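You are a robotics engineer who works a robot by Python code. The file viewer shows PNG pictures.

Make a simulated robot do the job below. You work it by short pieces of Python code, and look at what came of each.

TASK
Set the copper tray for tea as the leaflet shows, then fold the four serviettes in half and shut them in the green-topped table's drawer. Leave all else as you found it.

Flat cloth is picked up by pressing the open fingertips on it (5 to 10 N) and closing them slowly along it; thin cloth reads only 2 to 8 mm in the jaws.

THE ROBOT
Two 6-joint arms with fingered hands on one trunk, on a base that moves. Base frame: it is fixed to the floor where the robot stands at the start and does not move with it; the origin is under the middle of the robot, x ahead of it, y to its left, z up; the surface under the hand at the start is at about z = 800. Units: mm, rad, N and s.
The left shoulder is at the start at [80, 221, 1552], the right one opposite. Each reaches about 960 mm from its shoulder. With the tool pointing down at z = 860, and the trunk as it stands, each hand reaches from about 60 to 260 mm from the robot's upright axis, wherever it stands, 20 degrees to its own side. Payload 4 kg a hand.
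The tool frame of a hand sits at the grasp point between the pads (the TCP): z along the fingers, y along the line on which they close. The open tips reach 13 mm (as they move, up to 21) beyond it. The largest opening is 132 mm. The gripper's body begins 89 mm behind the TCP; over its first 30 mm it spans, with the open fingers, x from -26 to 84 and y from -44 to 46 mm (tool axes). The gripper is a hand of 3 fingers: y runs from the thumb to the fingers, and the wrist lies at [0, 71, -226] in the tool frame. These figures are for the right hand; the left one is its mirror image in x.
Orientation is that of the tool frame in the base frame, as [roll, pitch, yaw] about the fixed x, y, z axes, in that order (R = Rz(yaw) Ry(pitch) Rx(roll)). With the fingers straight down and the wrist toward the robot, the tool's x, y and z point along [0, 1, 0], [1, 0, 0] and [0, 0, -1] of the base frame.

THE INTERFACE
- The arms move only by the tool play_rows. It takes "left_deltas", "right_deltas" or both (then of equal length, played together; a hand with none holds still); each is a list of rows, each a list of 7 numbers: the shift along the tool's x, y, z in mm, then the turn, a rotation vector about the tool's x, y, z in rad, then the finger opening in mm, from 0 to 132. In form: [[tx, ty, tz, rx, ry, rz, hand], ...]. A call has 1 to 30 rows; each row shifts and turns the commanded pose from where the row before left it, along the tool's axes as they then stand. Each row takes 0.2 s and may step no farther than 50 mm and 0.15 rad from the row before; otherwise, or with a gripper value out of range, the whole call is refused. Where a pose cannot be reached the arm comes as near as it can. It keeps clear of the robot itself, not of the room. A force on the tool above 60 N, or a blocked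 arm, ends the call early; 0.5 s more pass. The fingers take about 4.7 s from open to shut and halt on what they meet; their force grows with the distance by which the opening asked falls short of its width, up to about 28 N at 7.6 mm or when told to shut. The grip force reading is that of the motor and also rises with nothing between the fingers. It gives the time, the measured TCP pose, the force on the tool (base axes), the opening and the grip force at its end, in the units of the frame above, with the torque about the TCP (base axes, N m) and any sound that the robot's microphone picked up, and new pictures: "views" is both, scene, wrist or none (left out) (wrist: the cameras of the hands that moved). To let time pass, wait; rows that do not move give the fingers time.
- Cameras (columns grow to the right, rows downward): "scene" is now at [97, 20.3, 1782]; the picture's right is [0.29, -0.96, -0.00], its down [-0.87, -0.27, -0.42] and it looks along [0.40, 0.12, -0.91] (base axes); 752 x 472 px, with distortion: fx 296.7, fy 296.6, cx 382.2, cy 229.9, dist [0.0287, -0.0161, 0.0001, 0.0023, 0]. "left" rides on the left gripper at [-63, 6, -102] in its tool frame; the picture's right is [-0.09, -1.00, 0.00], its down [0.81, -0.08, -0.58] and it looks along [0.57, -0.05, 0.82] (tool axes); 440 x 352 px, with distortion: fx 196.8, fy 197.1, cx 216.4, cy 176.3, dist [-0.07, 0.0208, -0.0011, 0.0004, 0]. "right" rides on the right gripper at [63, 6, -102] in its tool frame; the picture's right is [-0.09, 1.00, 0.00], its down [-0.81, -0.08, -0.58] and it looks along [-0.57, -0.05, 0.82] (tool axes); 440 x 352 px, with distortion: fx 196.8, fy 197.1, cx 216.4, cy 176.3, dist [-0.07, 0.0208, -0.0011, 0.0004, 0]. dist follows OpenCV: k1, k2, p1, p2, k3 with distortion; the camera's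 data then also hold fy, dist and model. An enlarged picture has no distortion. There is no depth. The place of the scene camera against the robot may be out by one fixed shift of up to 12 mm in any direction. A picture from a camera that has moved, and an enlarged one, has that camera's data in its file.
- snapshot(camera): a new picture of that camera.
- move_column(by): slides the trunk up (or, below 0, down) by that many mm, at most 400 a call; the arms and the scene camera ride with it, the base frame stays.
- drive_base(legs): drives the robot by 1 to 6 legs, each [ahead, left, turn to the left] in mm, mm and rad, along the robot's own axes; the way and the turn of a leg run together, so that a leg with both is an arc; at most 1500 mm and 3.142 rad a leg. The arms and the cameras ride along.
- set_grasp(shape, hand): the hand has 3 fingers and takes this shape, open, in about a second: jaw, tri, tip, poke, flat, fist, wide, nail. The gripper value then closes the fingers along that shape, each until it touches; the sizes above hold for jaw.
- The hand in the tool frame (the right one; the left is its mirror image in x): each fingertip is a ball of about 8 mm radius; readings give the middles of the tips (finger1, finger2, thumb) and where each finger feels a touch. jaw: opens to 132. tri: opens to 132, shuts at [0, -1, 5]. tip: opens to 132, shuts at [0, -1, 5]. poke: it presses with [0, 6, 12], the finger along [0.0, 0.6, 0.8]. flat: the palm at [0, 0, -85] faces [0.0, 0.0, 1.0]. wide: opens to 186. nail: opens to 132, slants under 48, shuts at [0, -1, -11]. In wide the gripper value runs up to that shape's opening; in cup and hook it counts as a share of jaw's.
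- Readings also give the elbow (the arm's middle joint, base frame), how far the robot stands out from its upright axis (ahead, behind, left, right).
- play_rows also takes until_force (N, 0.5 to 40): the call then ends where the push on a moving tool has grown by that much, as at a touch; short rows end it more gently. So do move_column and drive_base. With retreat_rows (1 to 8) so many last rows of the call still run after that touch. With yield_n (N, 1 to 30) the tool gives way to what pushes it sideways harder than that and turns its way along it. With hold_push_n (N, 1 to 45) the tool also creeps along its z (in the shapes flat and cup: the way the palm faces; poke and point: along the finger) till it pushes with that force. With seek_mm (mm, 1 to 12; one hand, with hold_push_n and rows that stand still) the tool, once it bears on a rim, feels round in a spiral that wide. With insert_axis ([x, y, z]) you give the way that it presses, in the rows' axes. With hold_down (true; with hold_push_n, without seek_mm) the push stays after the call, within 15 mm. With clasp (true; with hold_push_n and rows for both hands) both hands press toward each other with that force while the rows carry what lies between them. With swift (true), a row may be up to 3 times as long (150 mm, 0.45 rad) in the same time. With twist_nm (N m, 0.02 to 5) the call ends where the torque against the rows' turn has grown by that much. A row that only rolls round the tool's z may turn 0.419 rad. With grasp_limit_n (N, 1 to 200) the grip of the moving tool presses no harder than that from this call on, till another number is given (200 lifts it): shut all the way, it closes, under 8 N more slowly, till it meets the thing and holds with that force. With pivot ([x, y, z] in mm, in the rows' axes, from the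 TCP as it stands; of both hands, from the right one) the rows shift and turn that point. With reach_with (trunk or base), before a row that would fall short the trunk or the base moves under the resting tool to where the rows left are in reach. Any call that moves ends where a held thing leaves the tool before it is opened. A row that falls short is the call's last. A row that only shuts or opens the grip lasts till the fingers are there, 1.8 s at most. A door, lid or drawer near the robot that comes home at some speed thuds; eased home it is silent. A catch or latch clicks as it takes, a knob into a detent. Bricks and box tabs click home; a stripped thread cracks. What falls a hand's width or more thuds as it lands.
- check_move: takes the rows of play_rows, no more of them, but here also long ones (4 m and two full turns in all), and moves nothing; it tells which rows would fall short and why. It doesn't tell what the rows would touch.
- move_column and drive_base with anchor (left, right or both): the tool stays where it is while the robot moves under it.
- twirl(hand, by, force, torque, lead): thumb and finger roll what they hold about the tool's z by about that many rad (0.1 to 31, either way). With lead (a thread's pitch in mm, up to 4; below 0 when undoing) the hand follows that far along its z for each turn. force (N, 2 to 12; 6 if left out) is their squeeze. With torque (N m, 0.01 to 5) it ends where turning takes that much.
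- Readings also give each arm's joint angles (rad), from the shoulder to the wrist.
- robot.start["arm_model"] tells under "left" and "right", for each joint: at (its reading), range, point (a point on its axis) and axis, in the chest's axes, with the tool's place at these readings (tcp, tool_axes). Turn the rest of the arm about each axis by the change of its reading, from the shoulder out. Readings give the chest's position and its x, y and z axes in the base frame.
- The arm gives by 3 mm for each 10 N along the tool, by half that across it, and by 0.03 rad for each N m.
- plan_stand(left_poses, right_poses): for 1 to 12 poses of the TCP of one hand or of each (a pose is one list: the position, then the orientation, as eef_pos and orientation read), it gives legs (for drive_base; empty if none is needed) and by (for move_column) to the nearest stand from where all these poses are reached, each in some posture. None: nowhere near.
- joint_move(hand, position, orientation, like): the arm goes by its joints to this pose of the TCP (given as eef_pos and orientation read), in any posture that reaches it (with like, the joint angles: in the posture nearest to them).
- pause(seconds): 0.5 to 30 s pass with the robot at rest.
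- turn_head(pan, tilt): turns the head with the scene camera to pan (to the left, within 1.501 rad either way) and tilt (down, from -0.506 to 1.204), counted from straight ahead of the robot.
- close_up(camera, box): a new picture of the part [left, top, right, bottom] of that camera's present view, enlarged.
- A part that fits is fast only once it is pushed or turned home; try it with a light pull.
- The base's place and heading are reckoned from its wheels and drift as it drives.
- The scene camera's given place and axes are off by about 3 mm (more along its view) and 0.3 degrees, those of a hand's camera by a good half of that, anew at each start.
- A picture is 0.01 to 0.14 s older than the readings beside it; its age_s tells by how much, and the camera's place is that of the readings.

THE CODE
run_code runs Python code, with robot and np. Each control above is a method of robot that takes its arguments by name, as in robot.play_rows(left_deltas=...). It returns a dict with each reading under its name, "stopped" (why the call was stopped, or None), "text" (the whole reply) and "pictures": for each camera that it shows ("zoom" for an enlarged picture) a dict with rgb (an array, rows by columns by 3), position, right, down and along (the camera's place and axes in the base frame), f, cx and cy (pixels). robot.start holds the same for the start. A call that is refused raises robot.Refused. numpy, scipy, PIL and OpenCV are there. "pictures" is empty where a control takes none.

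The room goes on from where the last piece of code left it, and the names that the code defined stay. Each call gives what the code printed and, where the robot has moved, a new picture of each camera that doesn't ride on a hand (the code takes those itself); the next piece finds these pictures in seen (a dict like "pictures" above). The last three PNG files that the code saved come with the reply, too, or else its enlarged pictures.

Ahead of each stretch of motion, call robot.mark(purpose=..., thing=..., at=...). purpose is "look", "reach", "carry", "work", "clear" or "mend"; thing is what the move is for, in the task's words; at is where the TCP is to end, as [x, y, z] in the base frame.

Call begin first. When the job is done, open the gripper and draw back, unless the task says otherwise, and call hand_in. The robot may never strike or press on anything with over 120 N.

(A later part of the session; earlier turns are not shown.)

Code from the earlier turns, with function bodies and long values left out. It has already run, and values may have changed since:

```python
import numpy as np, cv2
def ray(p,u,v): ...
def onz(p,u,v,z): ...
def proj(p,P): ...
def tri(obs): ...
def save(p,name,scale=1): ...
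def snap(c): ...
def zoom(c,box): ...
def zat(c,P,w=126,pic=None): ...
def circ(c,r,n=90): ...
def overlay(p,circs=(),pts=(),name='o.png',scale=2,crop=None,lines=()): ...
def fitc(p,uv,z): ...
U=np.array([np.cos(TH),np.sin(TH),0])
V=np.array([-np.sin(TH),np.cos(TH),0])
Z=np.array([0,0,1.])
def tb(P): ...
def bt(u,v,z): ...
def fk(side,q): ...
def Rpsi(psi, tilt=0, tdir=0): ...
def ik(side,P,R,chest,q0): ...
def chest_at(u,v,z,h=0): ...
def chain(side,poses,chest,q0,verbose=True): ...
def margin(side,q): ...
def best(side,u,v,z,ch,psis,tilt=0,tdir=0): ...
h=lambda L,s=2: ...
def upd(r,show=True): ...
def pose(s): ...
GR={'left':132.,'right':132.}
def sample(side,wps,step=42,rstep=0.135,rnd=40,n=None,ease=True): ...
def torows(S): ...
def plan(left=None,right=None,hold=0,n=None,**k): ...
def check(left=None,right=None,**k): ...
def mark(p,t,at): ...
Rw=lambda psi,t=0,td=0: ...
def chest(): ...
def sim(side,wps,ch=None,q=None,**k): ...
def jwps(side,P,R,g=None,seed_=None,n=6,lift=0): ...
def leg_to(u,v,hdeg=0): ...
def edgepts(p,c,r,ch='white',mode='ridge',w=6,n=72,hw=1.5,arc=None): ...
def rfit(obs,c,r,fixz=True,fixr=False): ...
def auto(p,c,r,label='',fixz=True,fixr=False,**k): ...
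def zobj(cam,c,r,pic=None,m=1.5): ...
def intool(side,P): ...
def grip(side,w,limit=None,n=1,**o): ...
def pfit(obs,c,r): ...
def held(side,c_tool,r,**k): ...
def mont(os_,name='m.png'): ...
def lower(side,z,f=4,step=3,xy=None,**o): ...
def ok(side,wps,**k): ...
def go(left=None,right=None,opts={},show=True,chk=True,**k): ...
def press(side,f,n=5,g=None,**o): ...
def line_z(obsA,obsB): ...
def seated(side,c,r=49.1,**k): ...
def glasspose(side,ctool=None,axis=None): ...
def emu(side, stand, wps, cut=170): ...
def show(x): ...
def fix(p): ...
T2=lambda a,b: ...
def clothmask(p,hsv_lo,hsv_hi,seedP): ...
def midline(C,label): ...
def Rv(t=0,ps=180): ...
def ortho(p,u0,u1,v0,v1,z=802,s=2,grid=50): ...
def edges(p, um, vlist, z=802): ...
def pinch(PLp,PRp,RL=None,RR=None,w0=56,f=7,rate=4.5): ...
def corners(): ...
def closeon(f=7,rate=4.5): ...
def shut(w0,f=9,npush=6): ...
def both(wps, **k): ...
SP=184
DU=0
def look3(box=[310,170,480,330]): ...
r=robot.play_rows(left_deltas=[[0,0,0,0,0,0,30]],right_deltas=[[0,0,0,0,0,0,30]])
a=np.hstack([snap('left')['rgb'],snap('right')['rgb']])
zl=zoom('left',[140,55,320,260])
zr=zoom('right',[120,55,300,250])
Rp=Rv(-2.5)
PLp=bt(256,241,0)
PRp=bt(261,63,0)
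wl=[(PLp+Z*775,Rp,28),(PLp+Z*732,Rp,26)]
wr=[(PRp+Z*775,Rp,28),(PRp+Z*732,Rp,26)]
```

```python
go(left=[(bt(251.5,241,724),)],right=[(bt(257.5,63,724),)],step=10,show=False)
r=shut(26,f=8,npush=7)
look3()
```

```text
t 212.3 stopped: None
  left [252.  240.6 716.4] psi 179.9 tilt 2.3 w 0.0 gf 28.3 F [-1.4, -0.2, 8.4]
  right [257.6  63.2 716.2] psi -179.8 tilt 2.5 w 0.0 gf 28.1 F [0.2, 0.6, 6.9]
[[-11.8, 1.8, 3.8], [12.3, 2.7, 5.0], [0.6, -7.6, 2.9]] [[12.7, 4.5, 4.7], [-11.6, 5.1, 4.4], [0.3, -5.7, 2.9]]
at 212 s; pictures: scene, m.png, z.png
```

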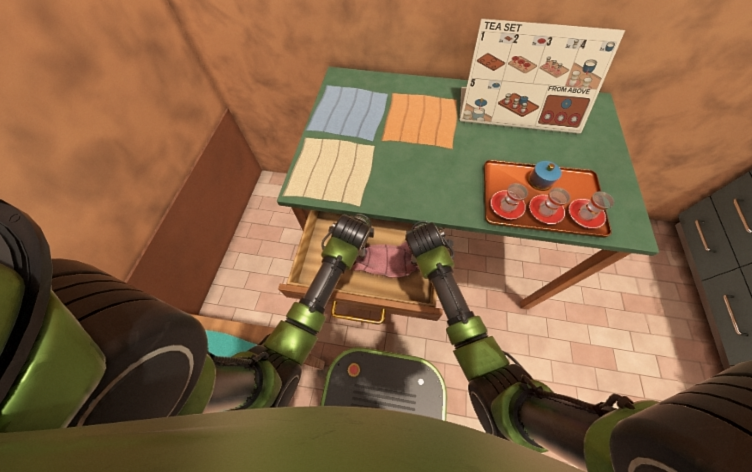

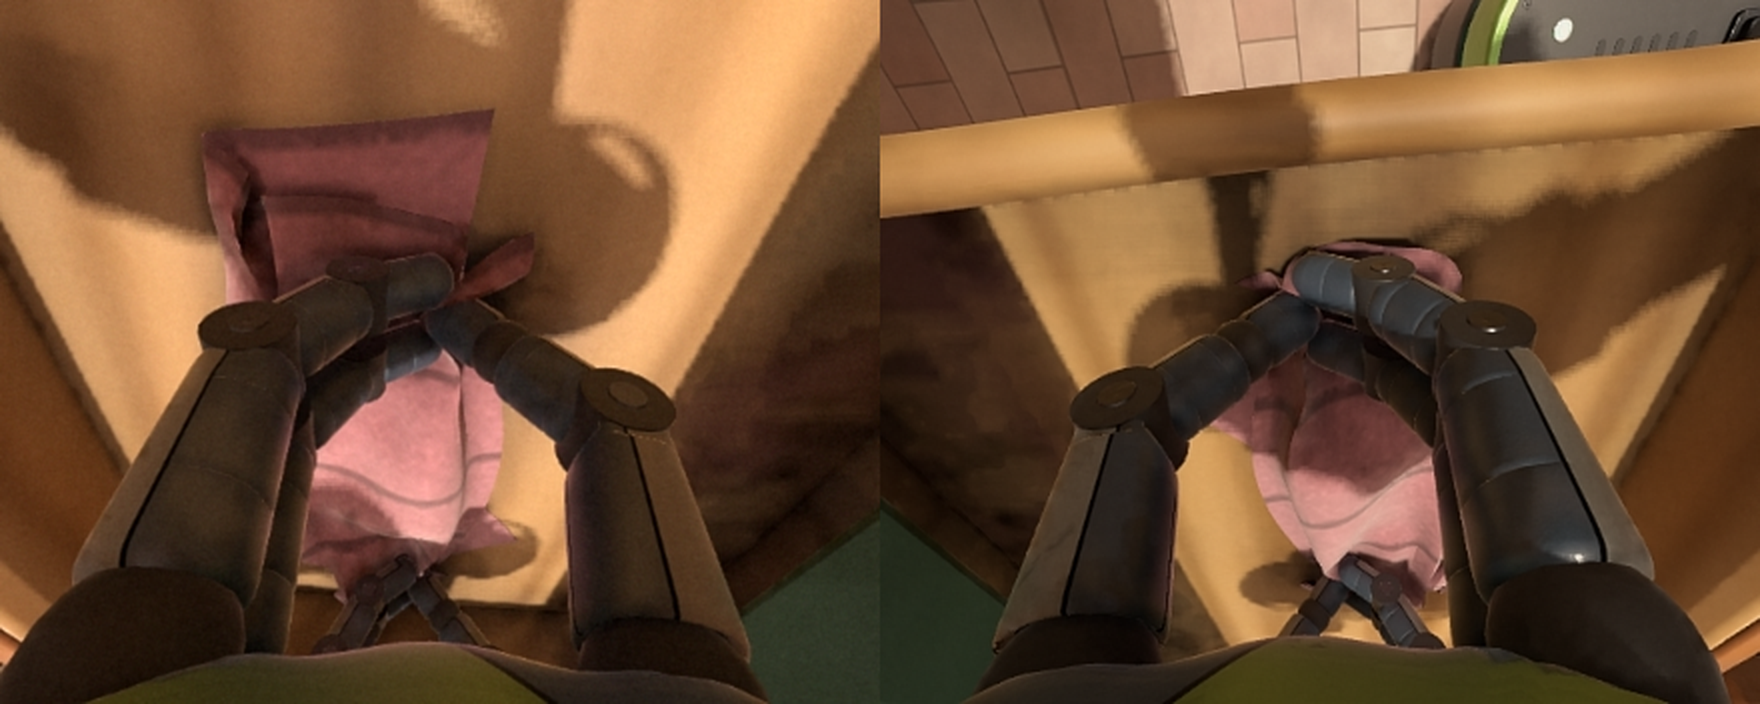

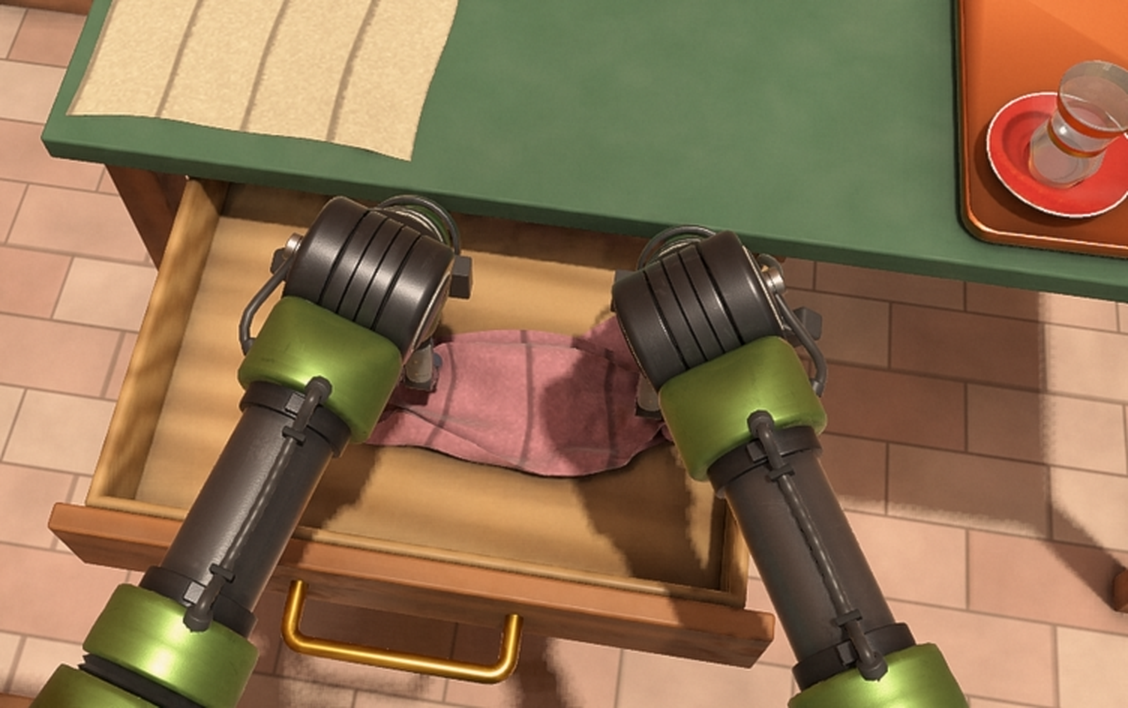

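```python
PL,RL=pose('left');PR,RR=pose('right')
r=go(left=[(PL+Z*90-U*6+V*2,)],right=[(PR+Z*90-U*12-V*2,)],step=16)
look3([310,150,480,320])
```

```text
t 214.2 stopped: None
  left [245.8 242.8 802.4] psi 179.9 tilt 2.6 w 0.0 gf 27.7 F [-0.4, 0.5, -1.0]
  right [245.2  60.6 802.4] psi -179.8 tilt 2.8 w 0.0 gf 28.2 F [0.1, -0.2, -0.5]
at 215 s; pictures: scene, m.png, z.png
```

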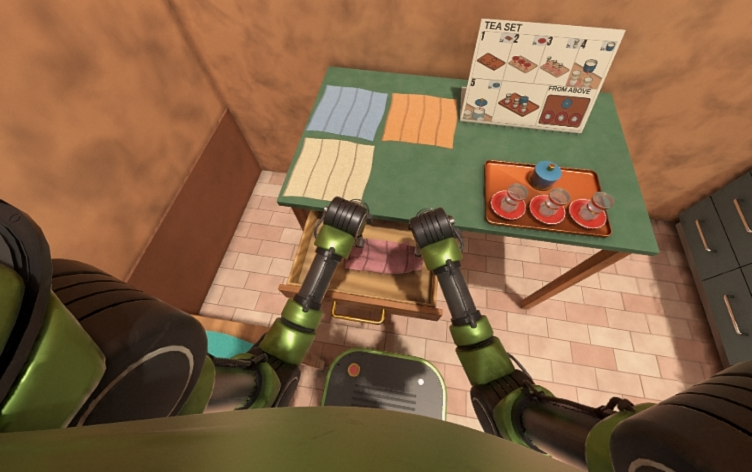

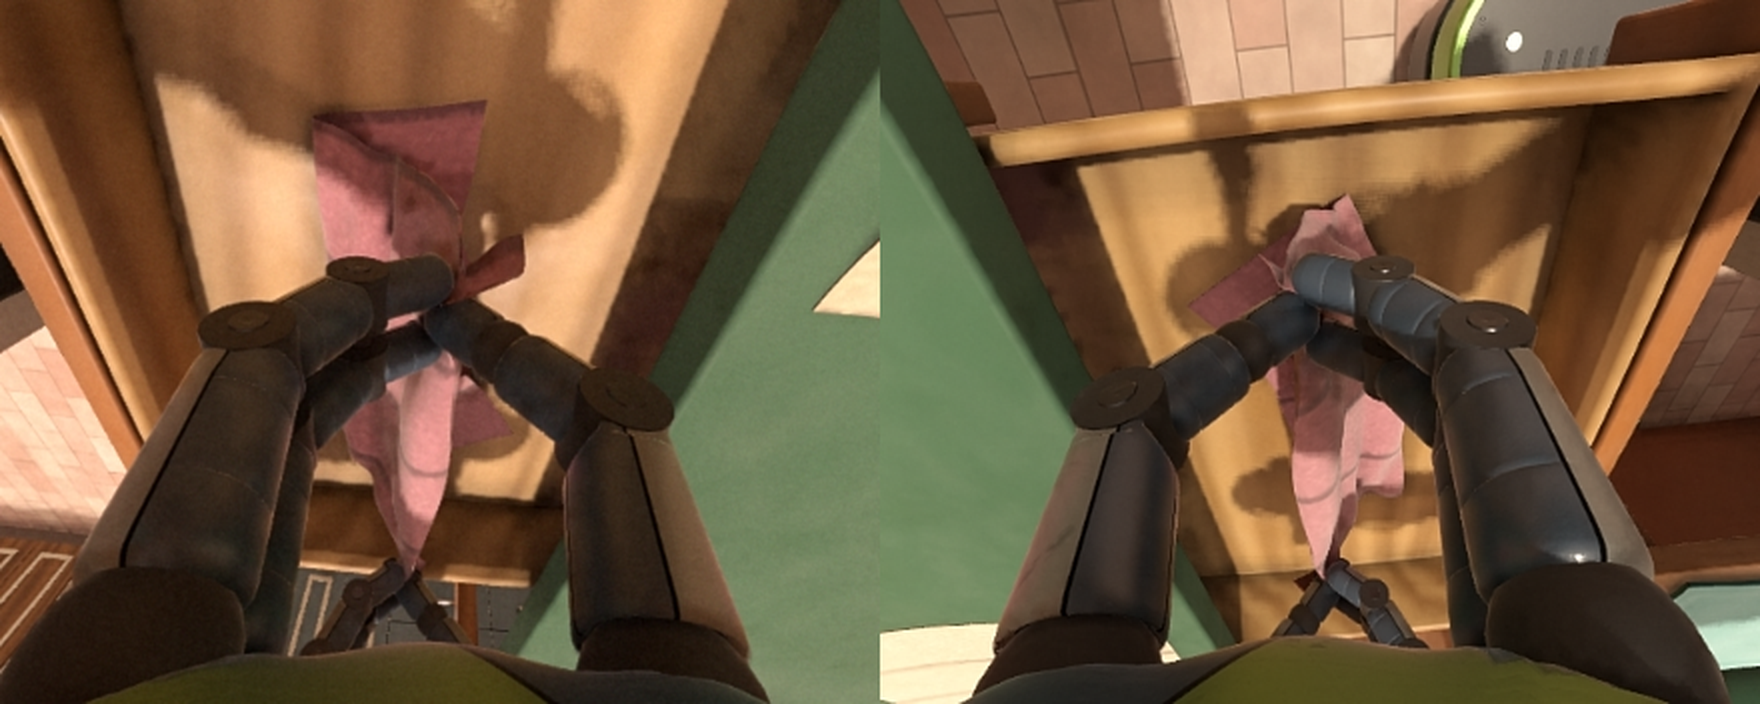

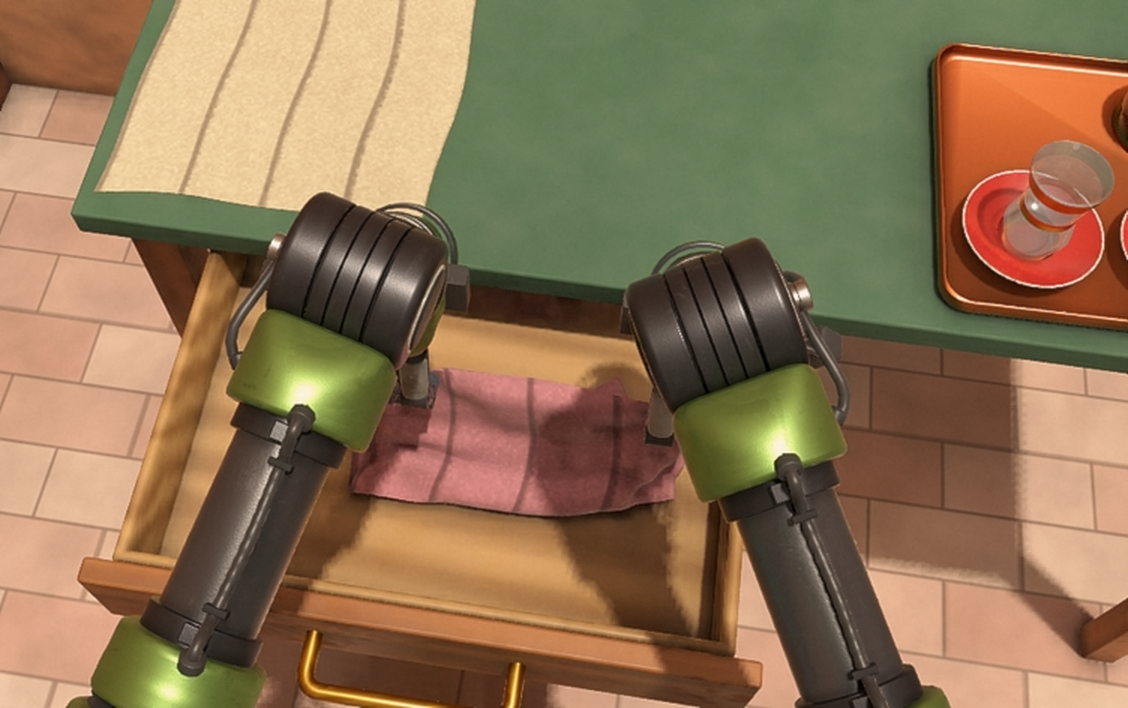

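```python
import inspect
print(SP,DU,GR)
for s in ['left','right']:
    P,R=pose(s); print(s,tb(P).round(1)); print(R.round(3))
look3([150,100,600,420])
```

```text
184 0 {'left': 0.0, 'right': 0.0}
left [245.8 242.8 802.4]
[[-0.2 -1.  -0. ]
 [-1.   0.2  0. ]
 [ 0.   0.  -1. ]]
right [245.2  60.6 802.4]
[[-0.2 -1.  -0. ]
 [-1.   0.2  0. ]
 [ 0.   0.  -1. ]]
at 220 s; pictures: m.png, z.png
```

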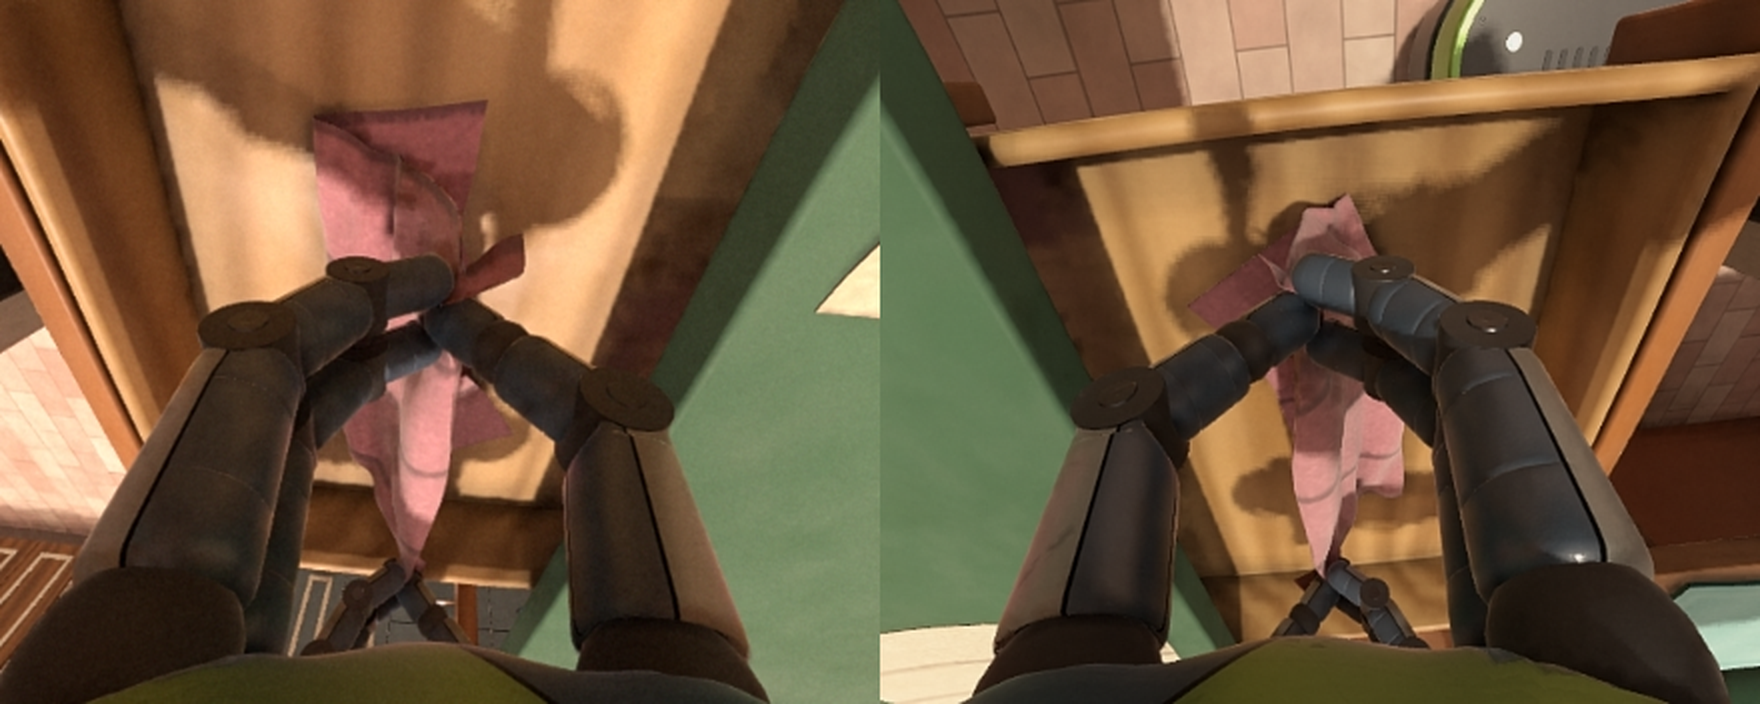

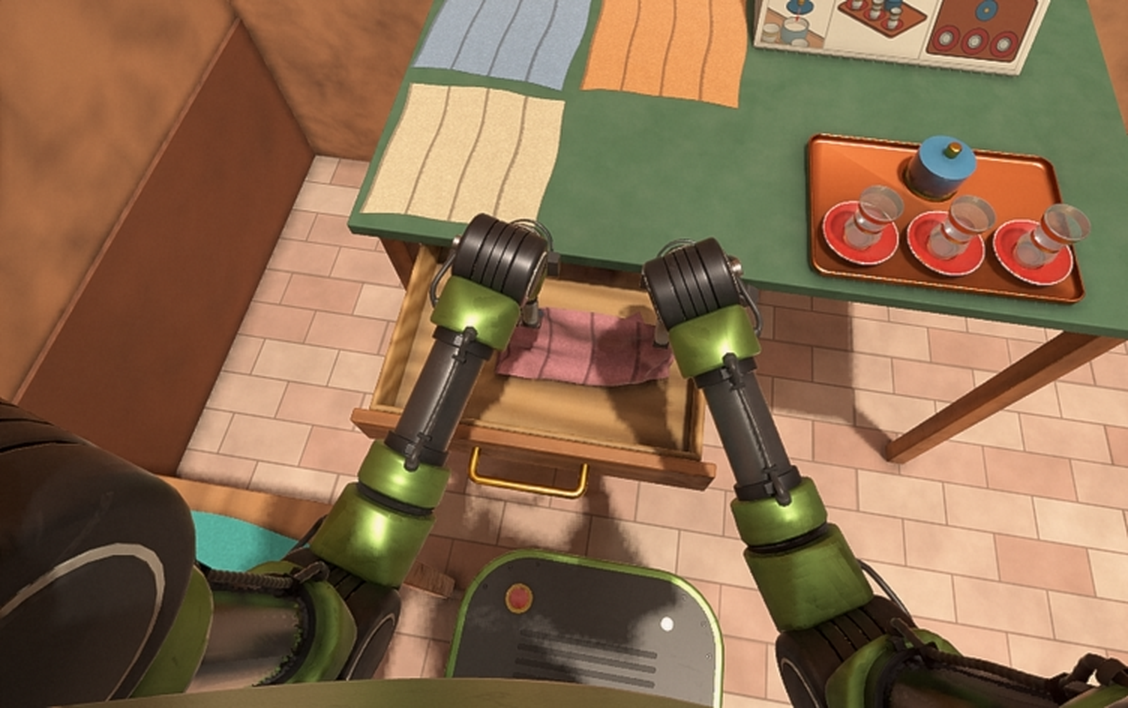

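```python
SP=186
L,R_=both([(250,151.7,880,-2.5),(258,152,960,-2.5)])
mark('mend','pink serviette',bt(258,152,960))
r=go(L,R_,step=22)
look3([250,120,520,340])
```

```text
t 222.4 stopped: None
  left [257.6 245.1 959.6] psi 179.9 tilt 2.6 w 0.0 gf 28.1 F [-0.9, 0.1, -0.8]
  right [257.3  58.2 960.1] psi 179.6 tilt 2.3 w 0.0 gf 28.2 F [0.3, 0.4, -0.4]
at 223 s; pictures: scene, m.png, z.png
```

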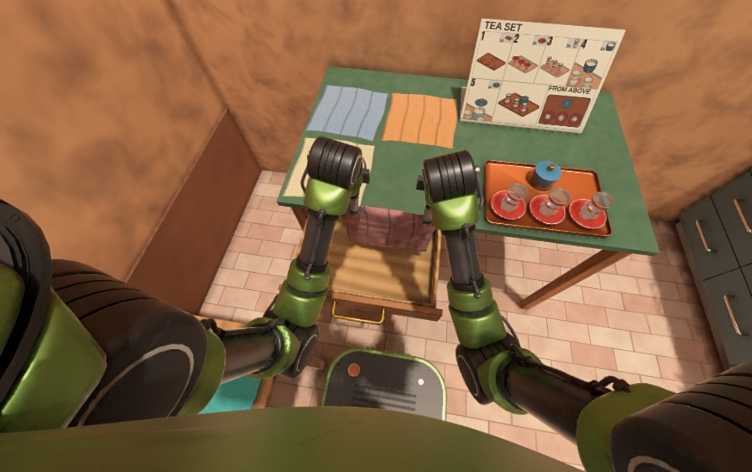

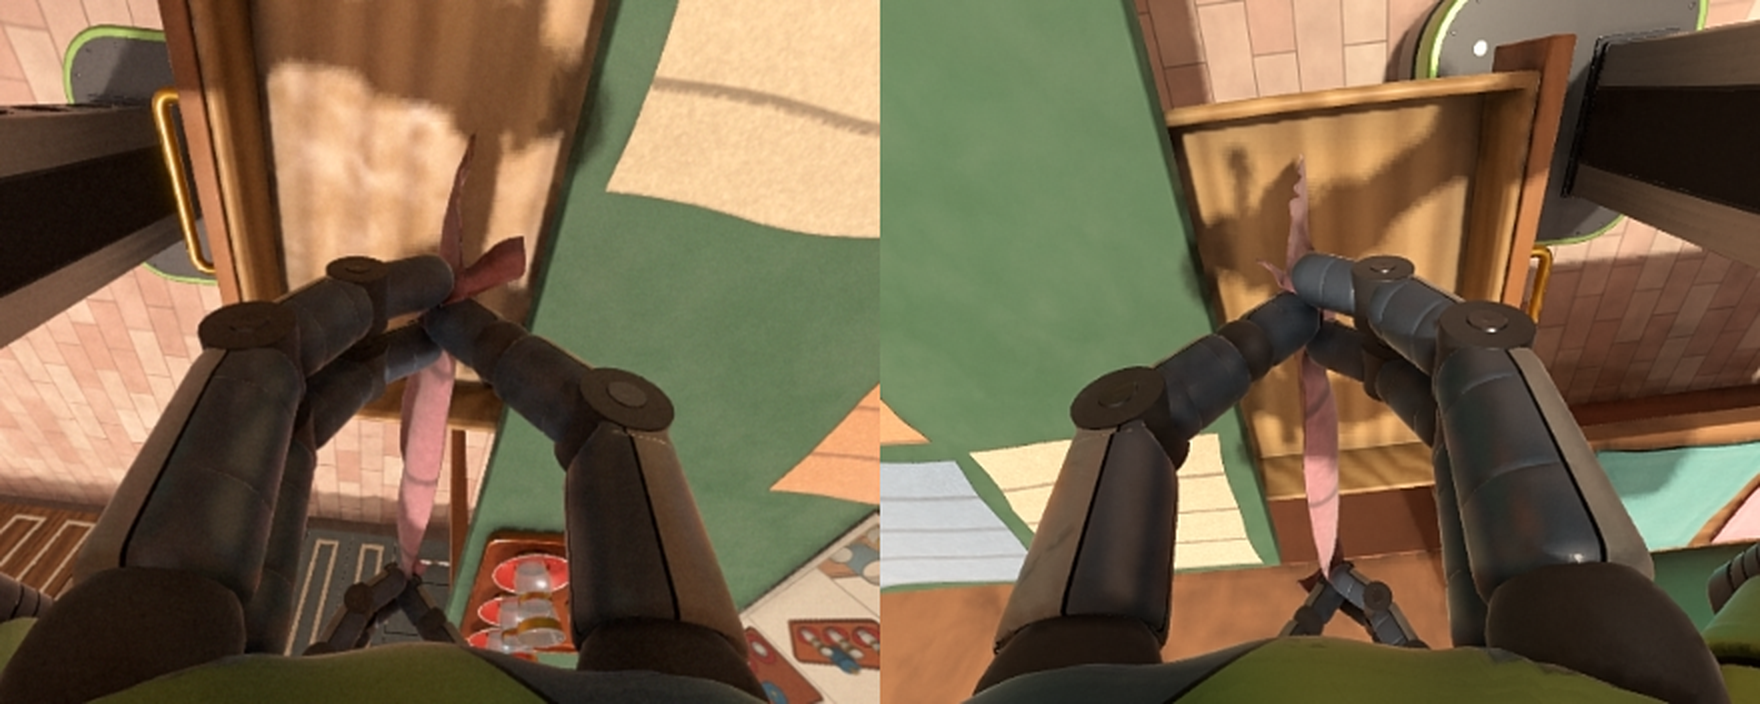

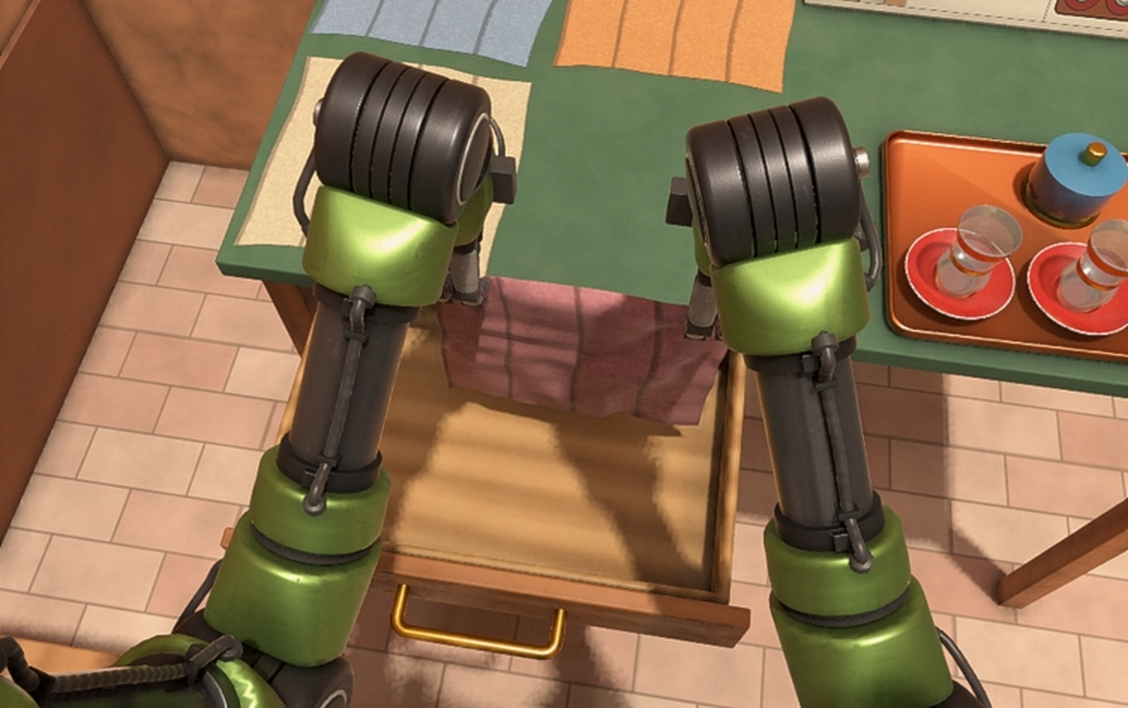

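```python
pl=snap('left');pr=snap('right');pz=zoom('scene',[250,120,520,340])
try:
    pzf=fix(pz)
except Exception as e:
    print(e);pzf=pz
print(pz['rgb'].shape)
for o in ([(pl,236.5,67.5),(pzf,450/1.5,387/1.5)],[(pr,210.5,77.5),(pzf,699/1.5,424/1.5)]):
    t=tri(o);print(t, tb(t[0]) if isinstance(t,tuple) else tb(t))
save(np.hstack([zoom('left',[180,40,300,200])['rgb'],zoom('right',[150,40,270,200])['rgb']]),'m.png',1.5)
save(zoom('scene',[335,190,450,265]),'z.png',1.5)
```

```text
(472, 752, 3)
(array([315. , 232.3, 735.1]), [4.6, 4.6]) [270.3 283.  735.1]
(array([258.6,  -3.4, 752.2]), [1.2, 1.2]) [255.3  41.1 752.2]
at 224 s; pictures: m.png, z.png
```

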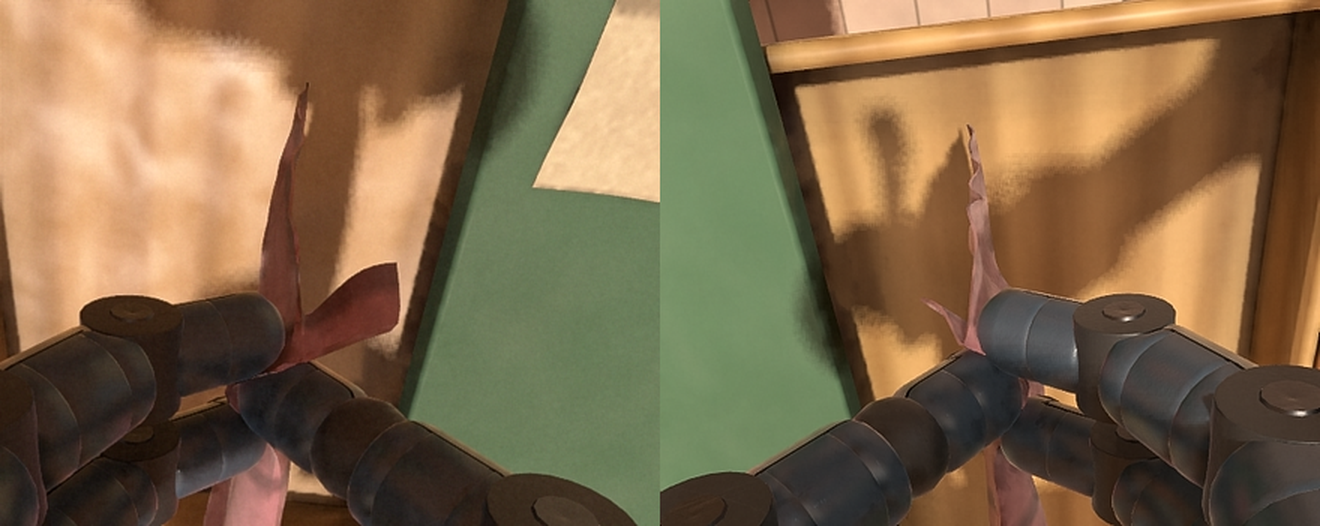

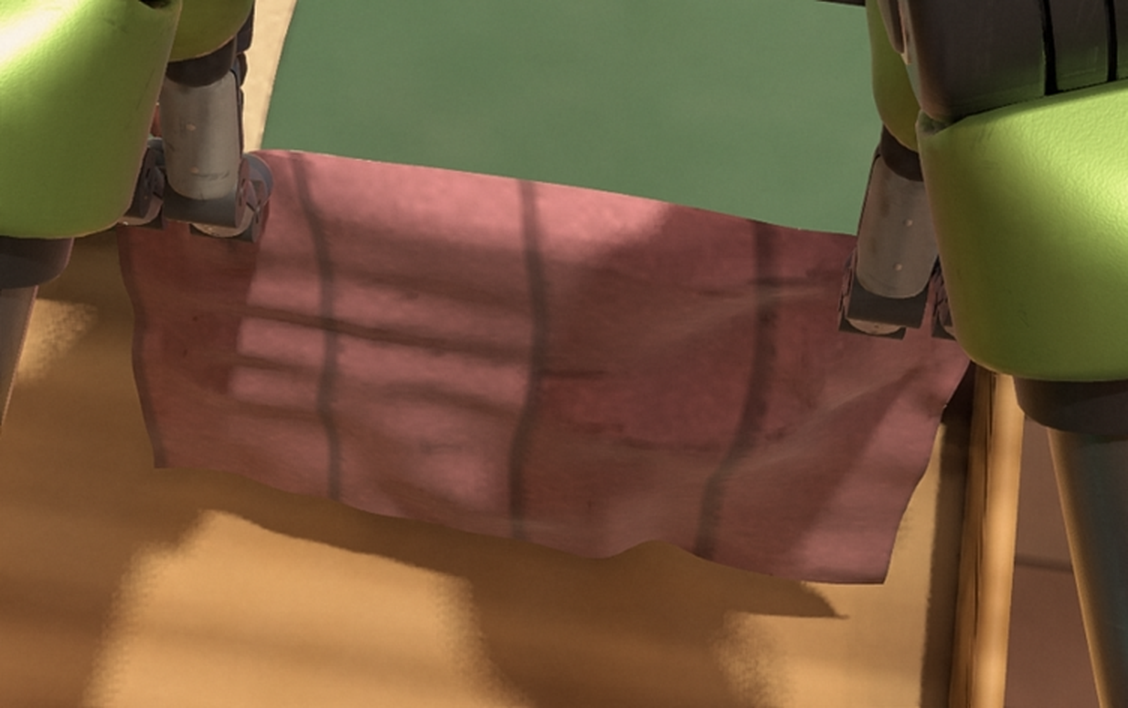

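```python
def vortho(p,uc,v0,v1,z0,z1,s=3,grid=25):
    zs=np.arange(z1,z0,-1/s);vs=np.arange(v1,v0,-1/s);VV,ZZ=np.meshgrid(vs,zs)
    Pw=uc*U+VV.reshape(-1,1)*V+ZZ.reshape(-1,1)*Z
    X=Pw-np.array(p['position']);d=X@np.array(p['along']);x=X@np.array(p['right'])/d;y=X@np.array(p['down'])/d
    if p.get('dist') is not None:
        k1,k2,p1,p2,k3=p['dist'];r2=x*x+y*y;f=1+k1*r2+k2*r2*r2+k3*r2**3
        x,y=x*f+2*p1*x*y+p2*(r2+2*x*x),y*f+p1*(r2+2*y*y)+2*p2*x*y
    mx=p['f']*x+p['cx'];my=p.get('fy',p['f'])*y+p['cy']
    im=cv2.remap(np.ascontiguousarray(p['rgb']).astype('uint8'),mx.reshape(VV.shape).astype('float32'),my.reshape(VV.shape).astype('float32'),cv2.INTER_CUBIC)
    for z in range(int(np.ceil(z0/grid))*grid,int(z1),grid):
        for v in range(int(np.ceil(v0/grid))*grid,int(v1),grid): cv2.drawMarker(im,(int((v1-v)*s),int((z1-z)*s)),(0,255,255),cv2.MARKER_CROSS,5,1)
        cv2.putText(im,str(z),(2,int((z1-z)*s)+4),0,0.4,(255,255,0),1)
    for v in range(int(np.ceil(v0/grid))*grid,int(v1),grid): cv2.putText(im,str(v),(int((v1-v)*s)-12,12),0,0.4,(255,255,0),1)
    return im
pz=fix(zoom('scene',[325,180,460,270]))
save(vortho(pz,259,-10,320,690,1000),'z.png',1)
print(tb(pz['position']))
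```

```text
[-127.   121.8 1584.1]
at 224 s; pictures: z.png
```

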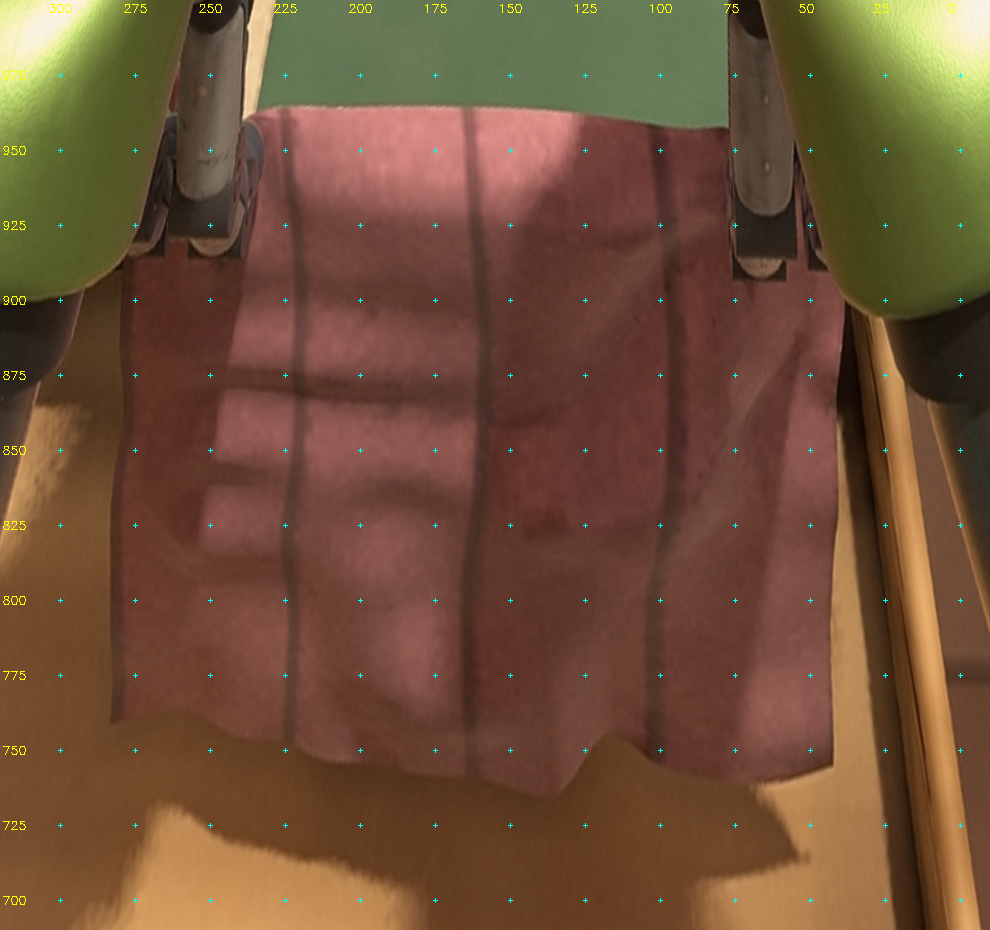

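```python
wps=[(272,160,938,-2.5),(258,160,912,-2.5),(132,160,812,-2.5),(150,160,795,-2.5),(195,160,775,-2.5),(222,160,752,-2.5)]
L,R_=both(wps)
check(L,R_,step=16,rnd=20)
mark('mend','pink serviette',bt(222,160,752))
L1,R1=both(wps[:3])
r=go(L1,R1,step=16,rnd=20)
look3([300,170,480,330])
```

```text
22 rows: every row is in reach
left fingertips at the last pose, as now bent (base frame): [[262.0, 224.0, 748.0], [257.0, 200.0, 747.0], [269.0, 210.0, 749.0]]
right fingertips at the last pose, as now bent (base frame): [[224.0, 18.0, 747.0], [227.0, 42.0, 749.0], [236.0, 28.0, 749.0]]
t 227.5 stopped: None
  left [132.7 253.1 811.3] psi -179.6 tilt 2.4 w 0.0 gf 27.9 F [-0.4, 0.0, -0.2]
  right [131.8  67.7 812. ] psi -179.8 tilt 2.5 w 0.0 gf 28.4 F [0.5, -0.4, 0.4]
at 228 s; pictures: scene, m.png, z.png
```

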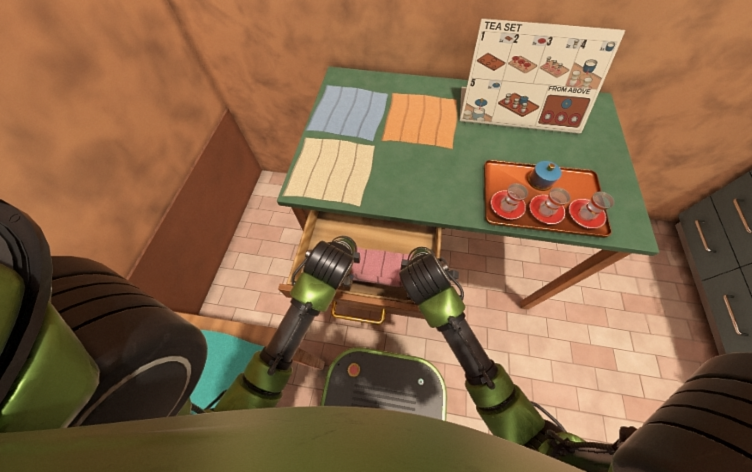

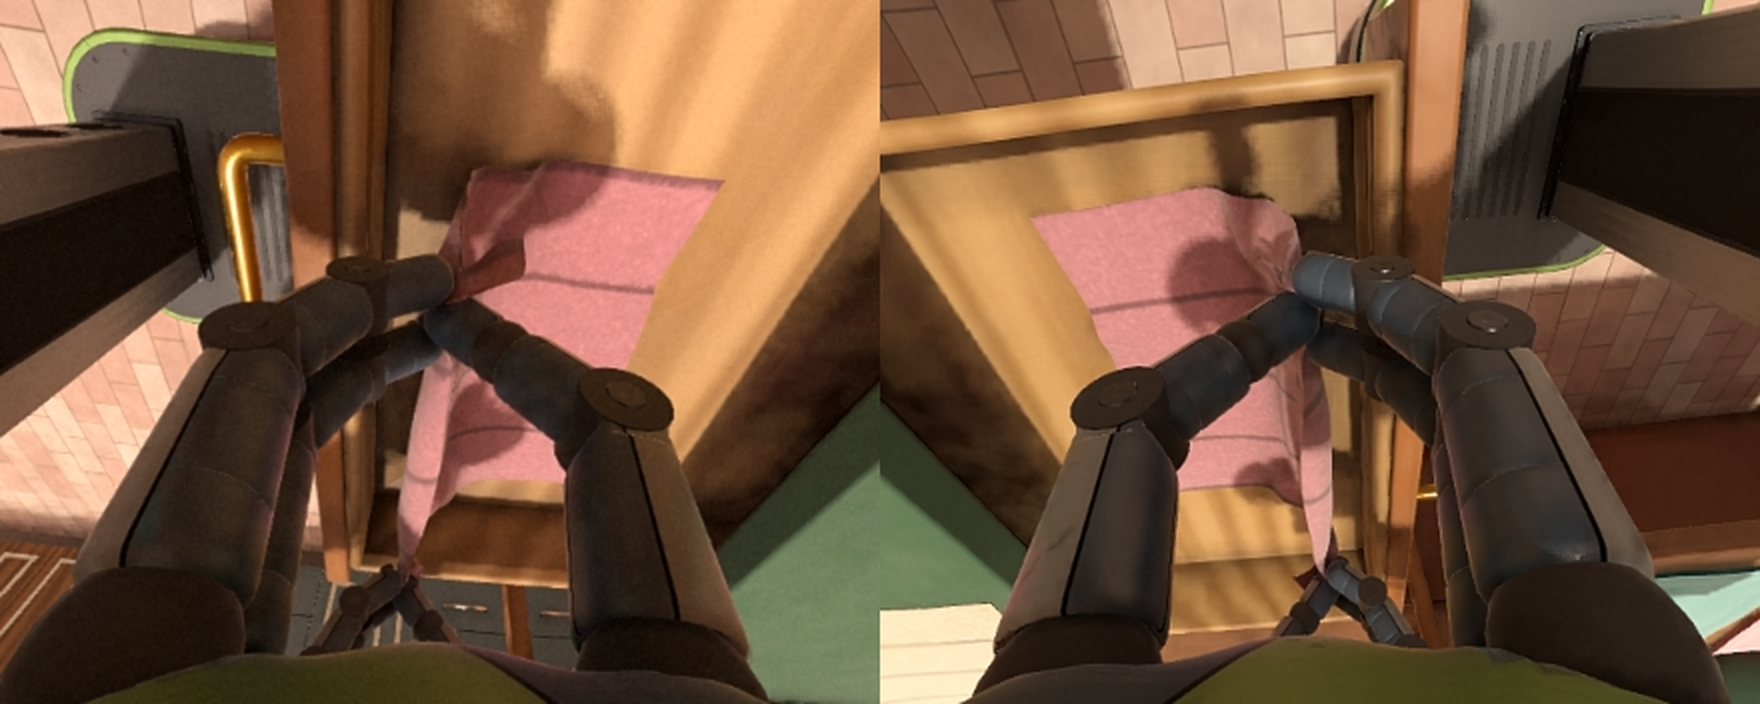

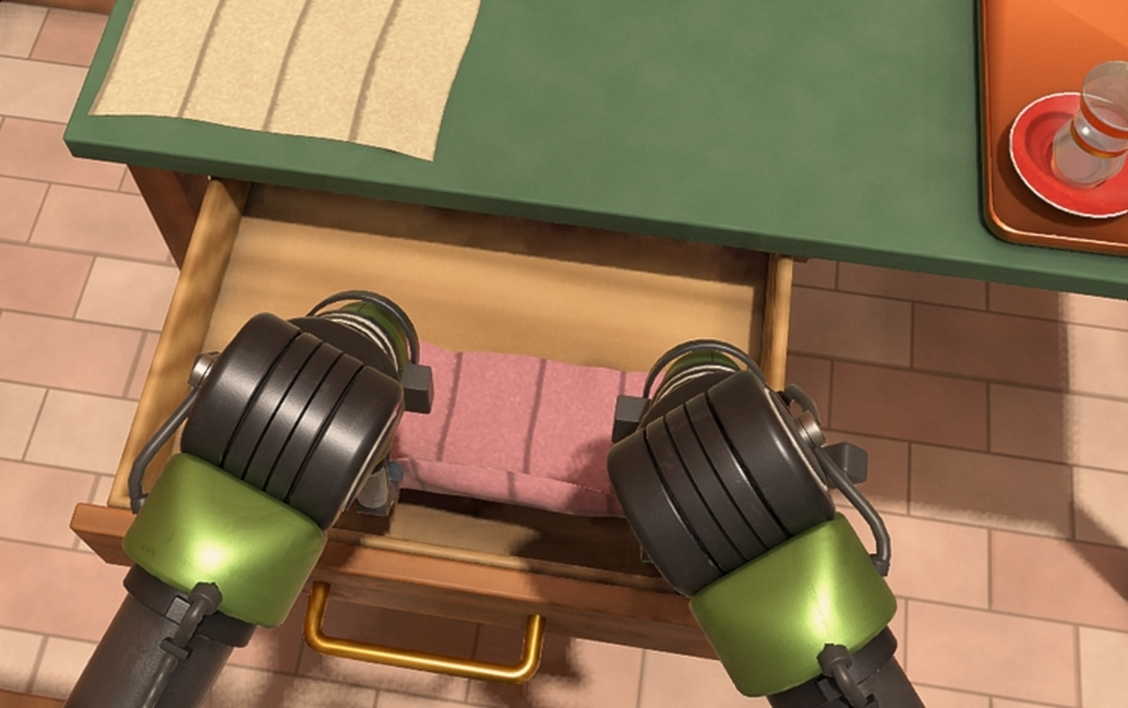

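```python
pl=snap('left');pr=snap('right')
cl=tb(onz(pl,725/2,181/2,704));cr=tb(onz(pr,(1031-880)/2,217/2,704));print(cl,cr)
a=ortho(pl,100,320,150,330,704,s=3,grid=25)[0];b=ortho(pr,100,320,0,180,704,s=3,grid=25)[0]
save(np.hstack([a,b]),'m.png',1)
save(np.hstack([zoom('left',[190,80,290,180])['rgb'],zoom('right',[150,80,250,180])['rgb']]),'z.png',1.5)
save(np.hstack([zoom('left',[170,260,230,320])['rgb'],zoom('right',[190,260,250,320])['rgb']]),'o.png',1.5)
```

```text
[270.3 293.9 704. ] [274.8  48.2 704. ]
at 234 s; pictures: m.png, z.png, o.png
```

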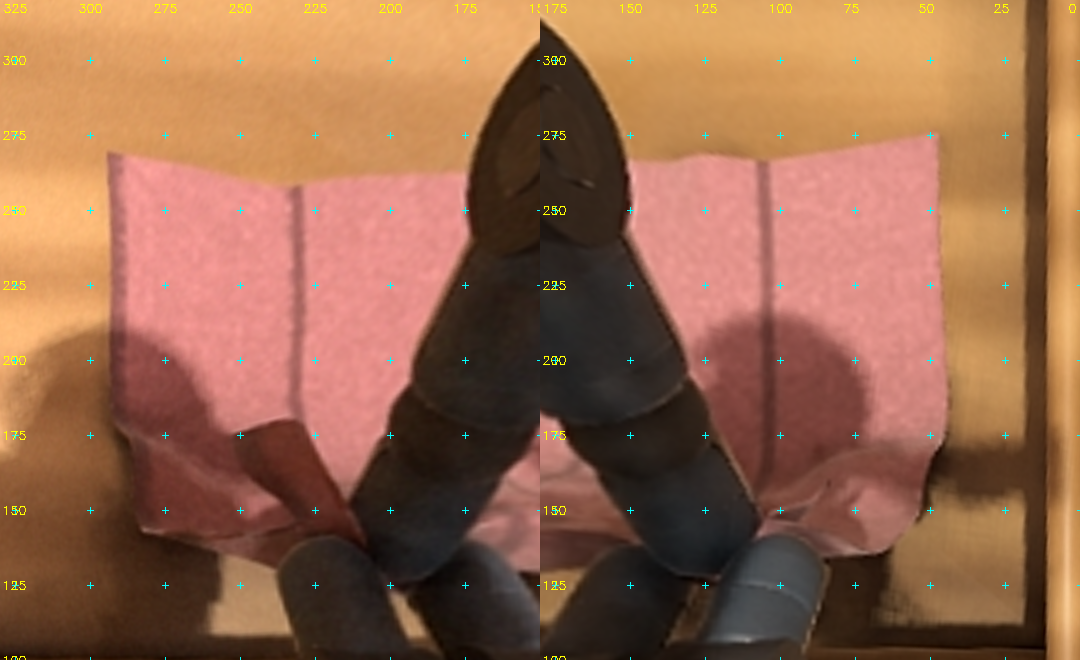

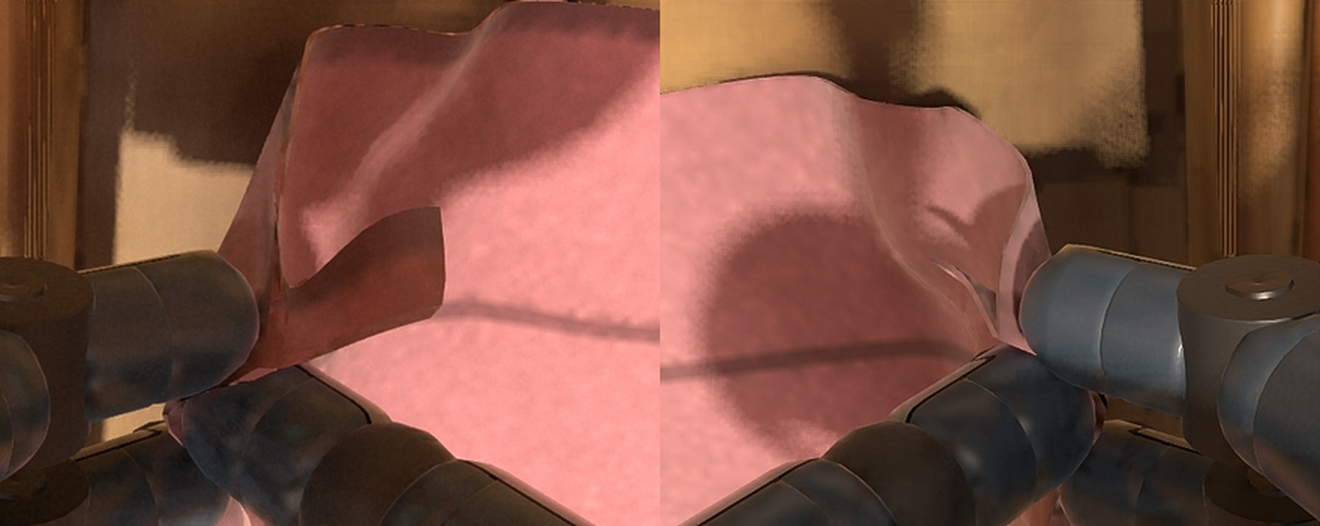

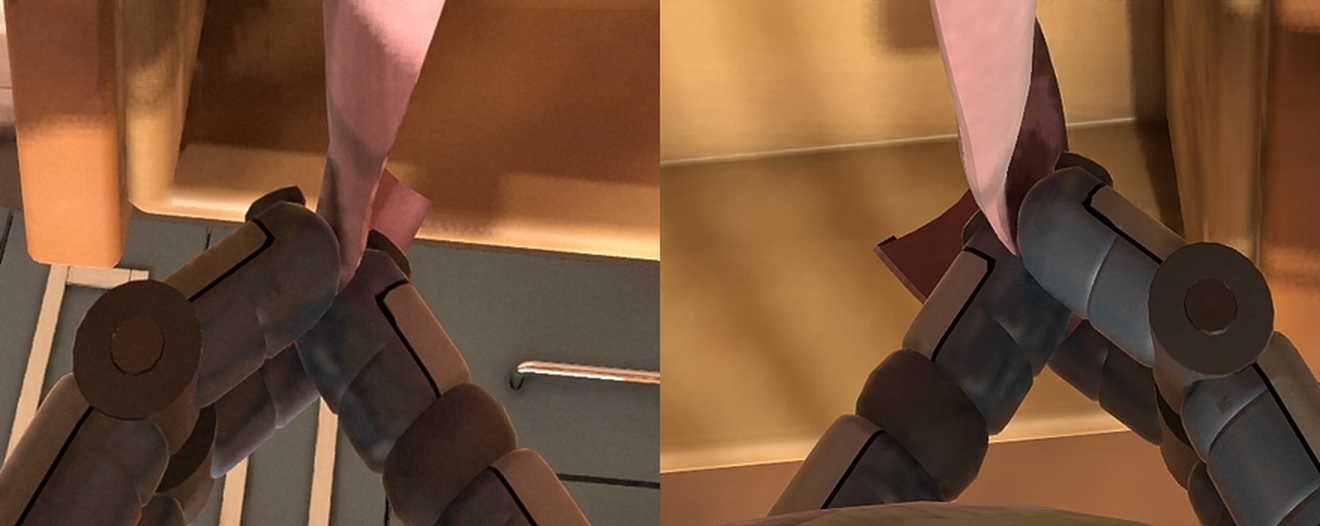

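```python
zl=zoom('left',[190,80,290,180]);zr=zoom('right',[150,80,250,180]);zl2=zoom('left',[170,260,230,320]);zr2=zoom('right',[190,260,250,320])
for nm,o,s in (('Lc',[(zl,440/1.5,208/1.5),(zr2,(875-660)/1.5,248/1.5)],'left'),('Lc2',[(zl,440/1.5,208/1.5),(zr2,(893-660)/1.5,236/1.5)],'left'),('Lc3',[(zl,443/1.5,312/1.5),(zr2,(875-660)/1.5,248/1.5)],'left'),('Rc',[(zr,(935-660)/1.5,260/1.5),(zl2,432/1.5,203/1.5)],'right'),('Rc2',[(zr,(935-660)/1.5,260/1.5),(zl2,387/1.5,170/1.5)],'right')):
    X,e=tri(o);print(nm,tb(X)-tb(pose(s)[0]),e)
```

```text
Lc [ 27.3  24.8 -22.5] [2.9, 2.9]
Lc2 [ 25.9  24.6 -23.6] [1.3, 1.3]
Lc3 [ 27.7  13.7 -17. ] [1.2, 1.2]
Rc [ 14. -14. -27.] [1.9, 1.9]
Rc2 [ 10.4 -12.7 -30.3] [6.0, 6.0]
at 238 s; pictures: 597_zoom.png, 598_zoom.png, 599_zoom.png
```

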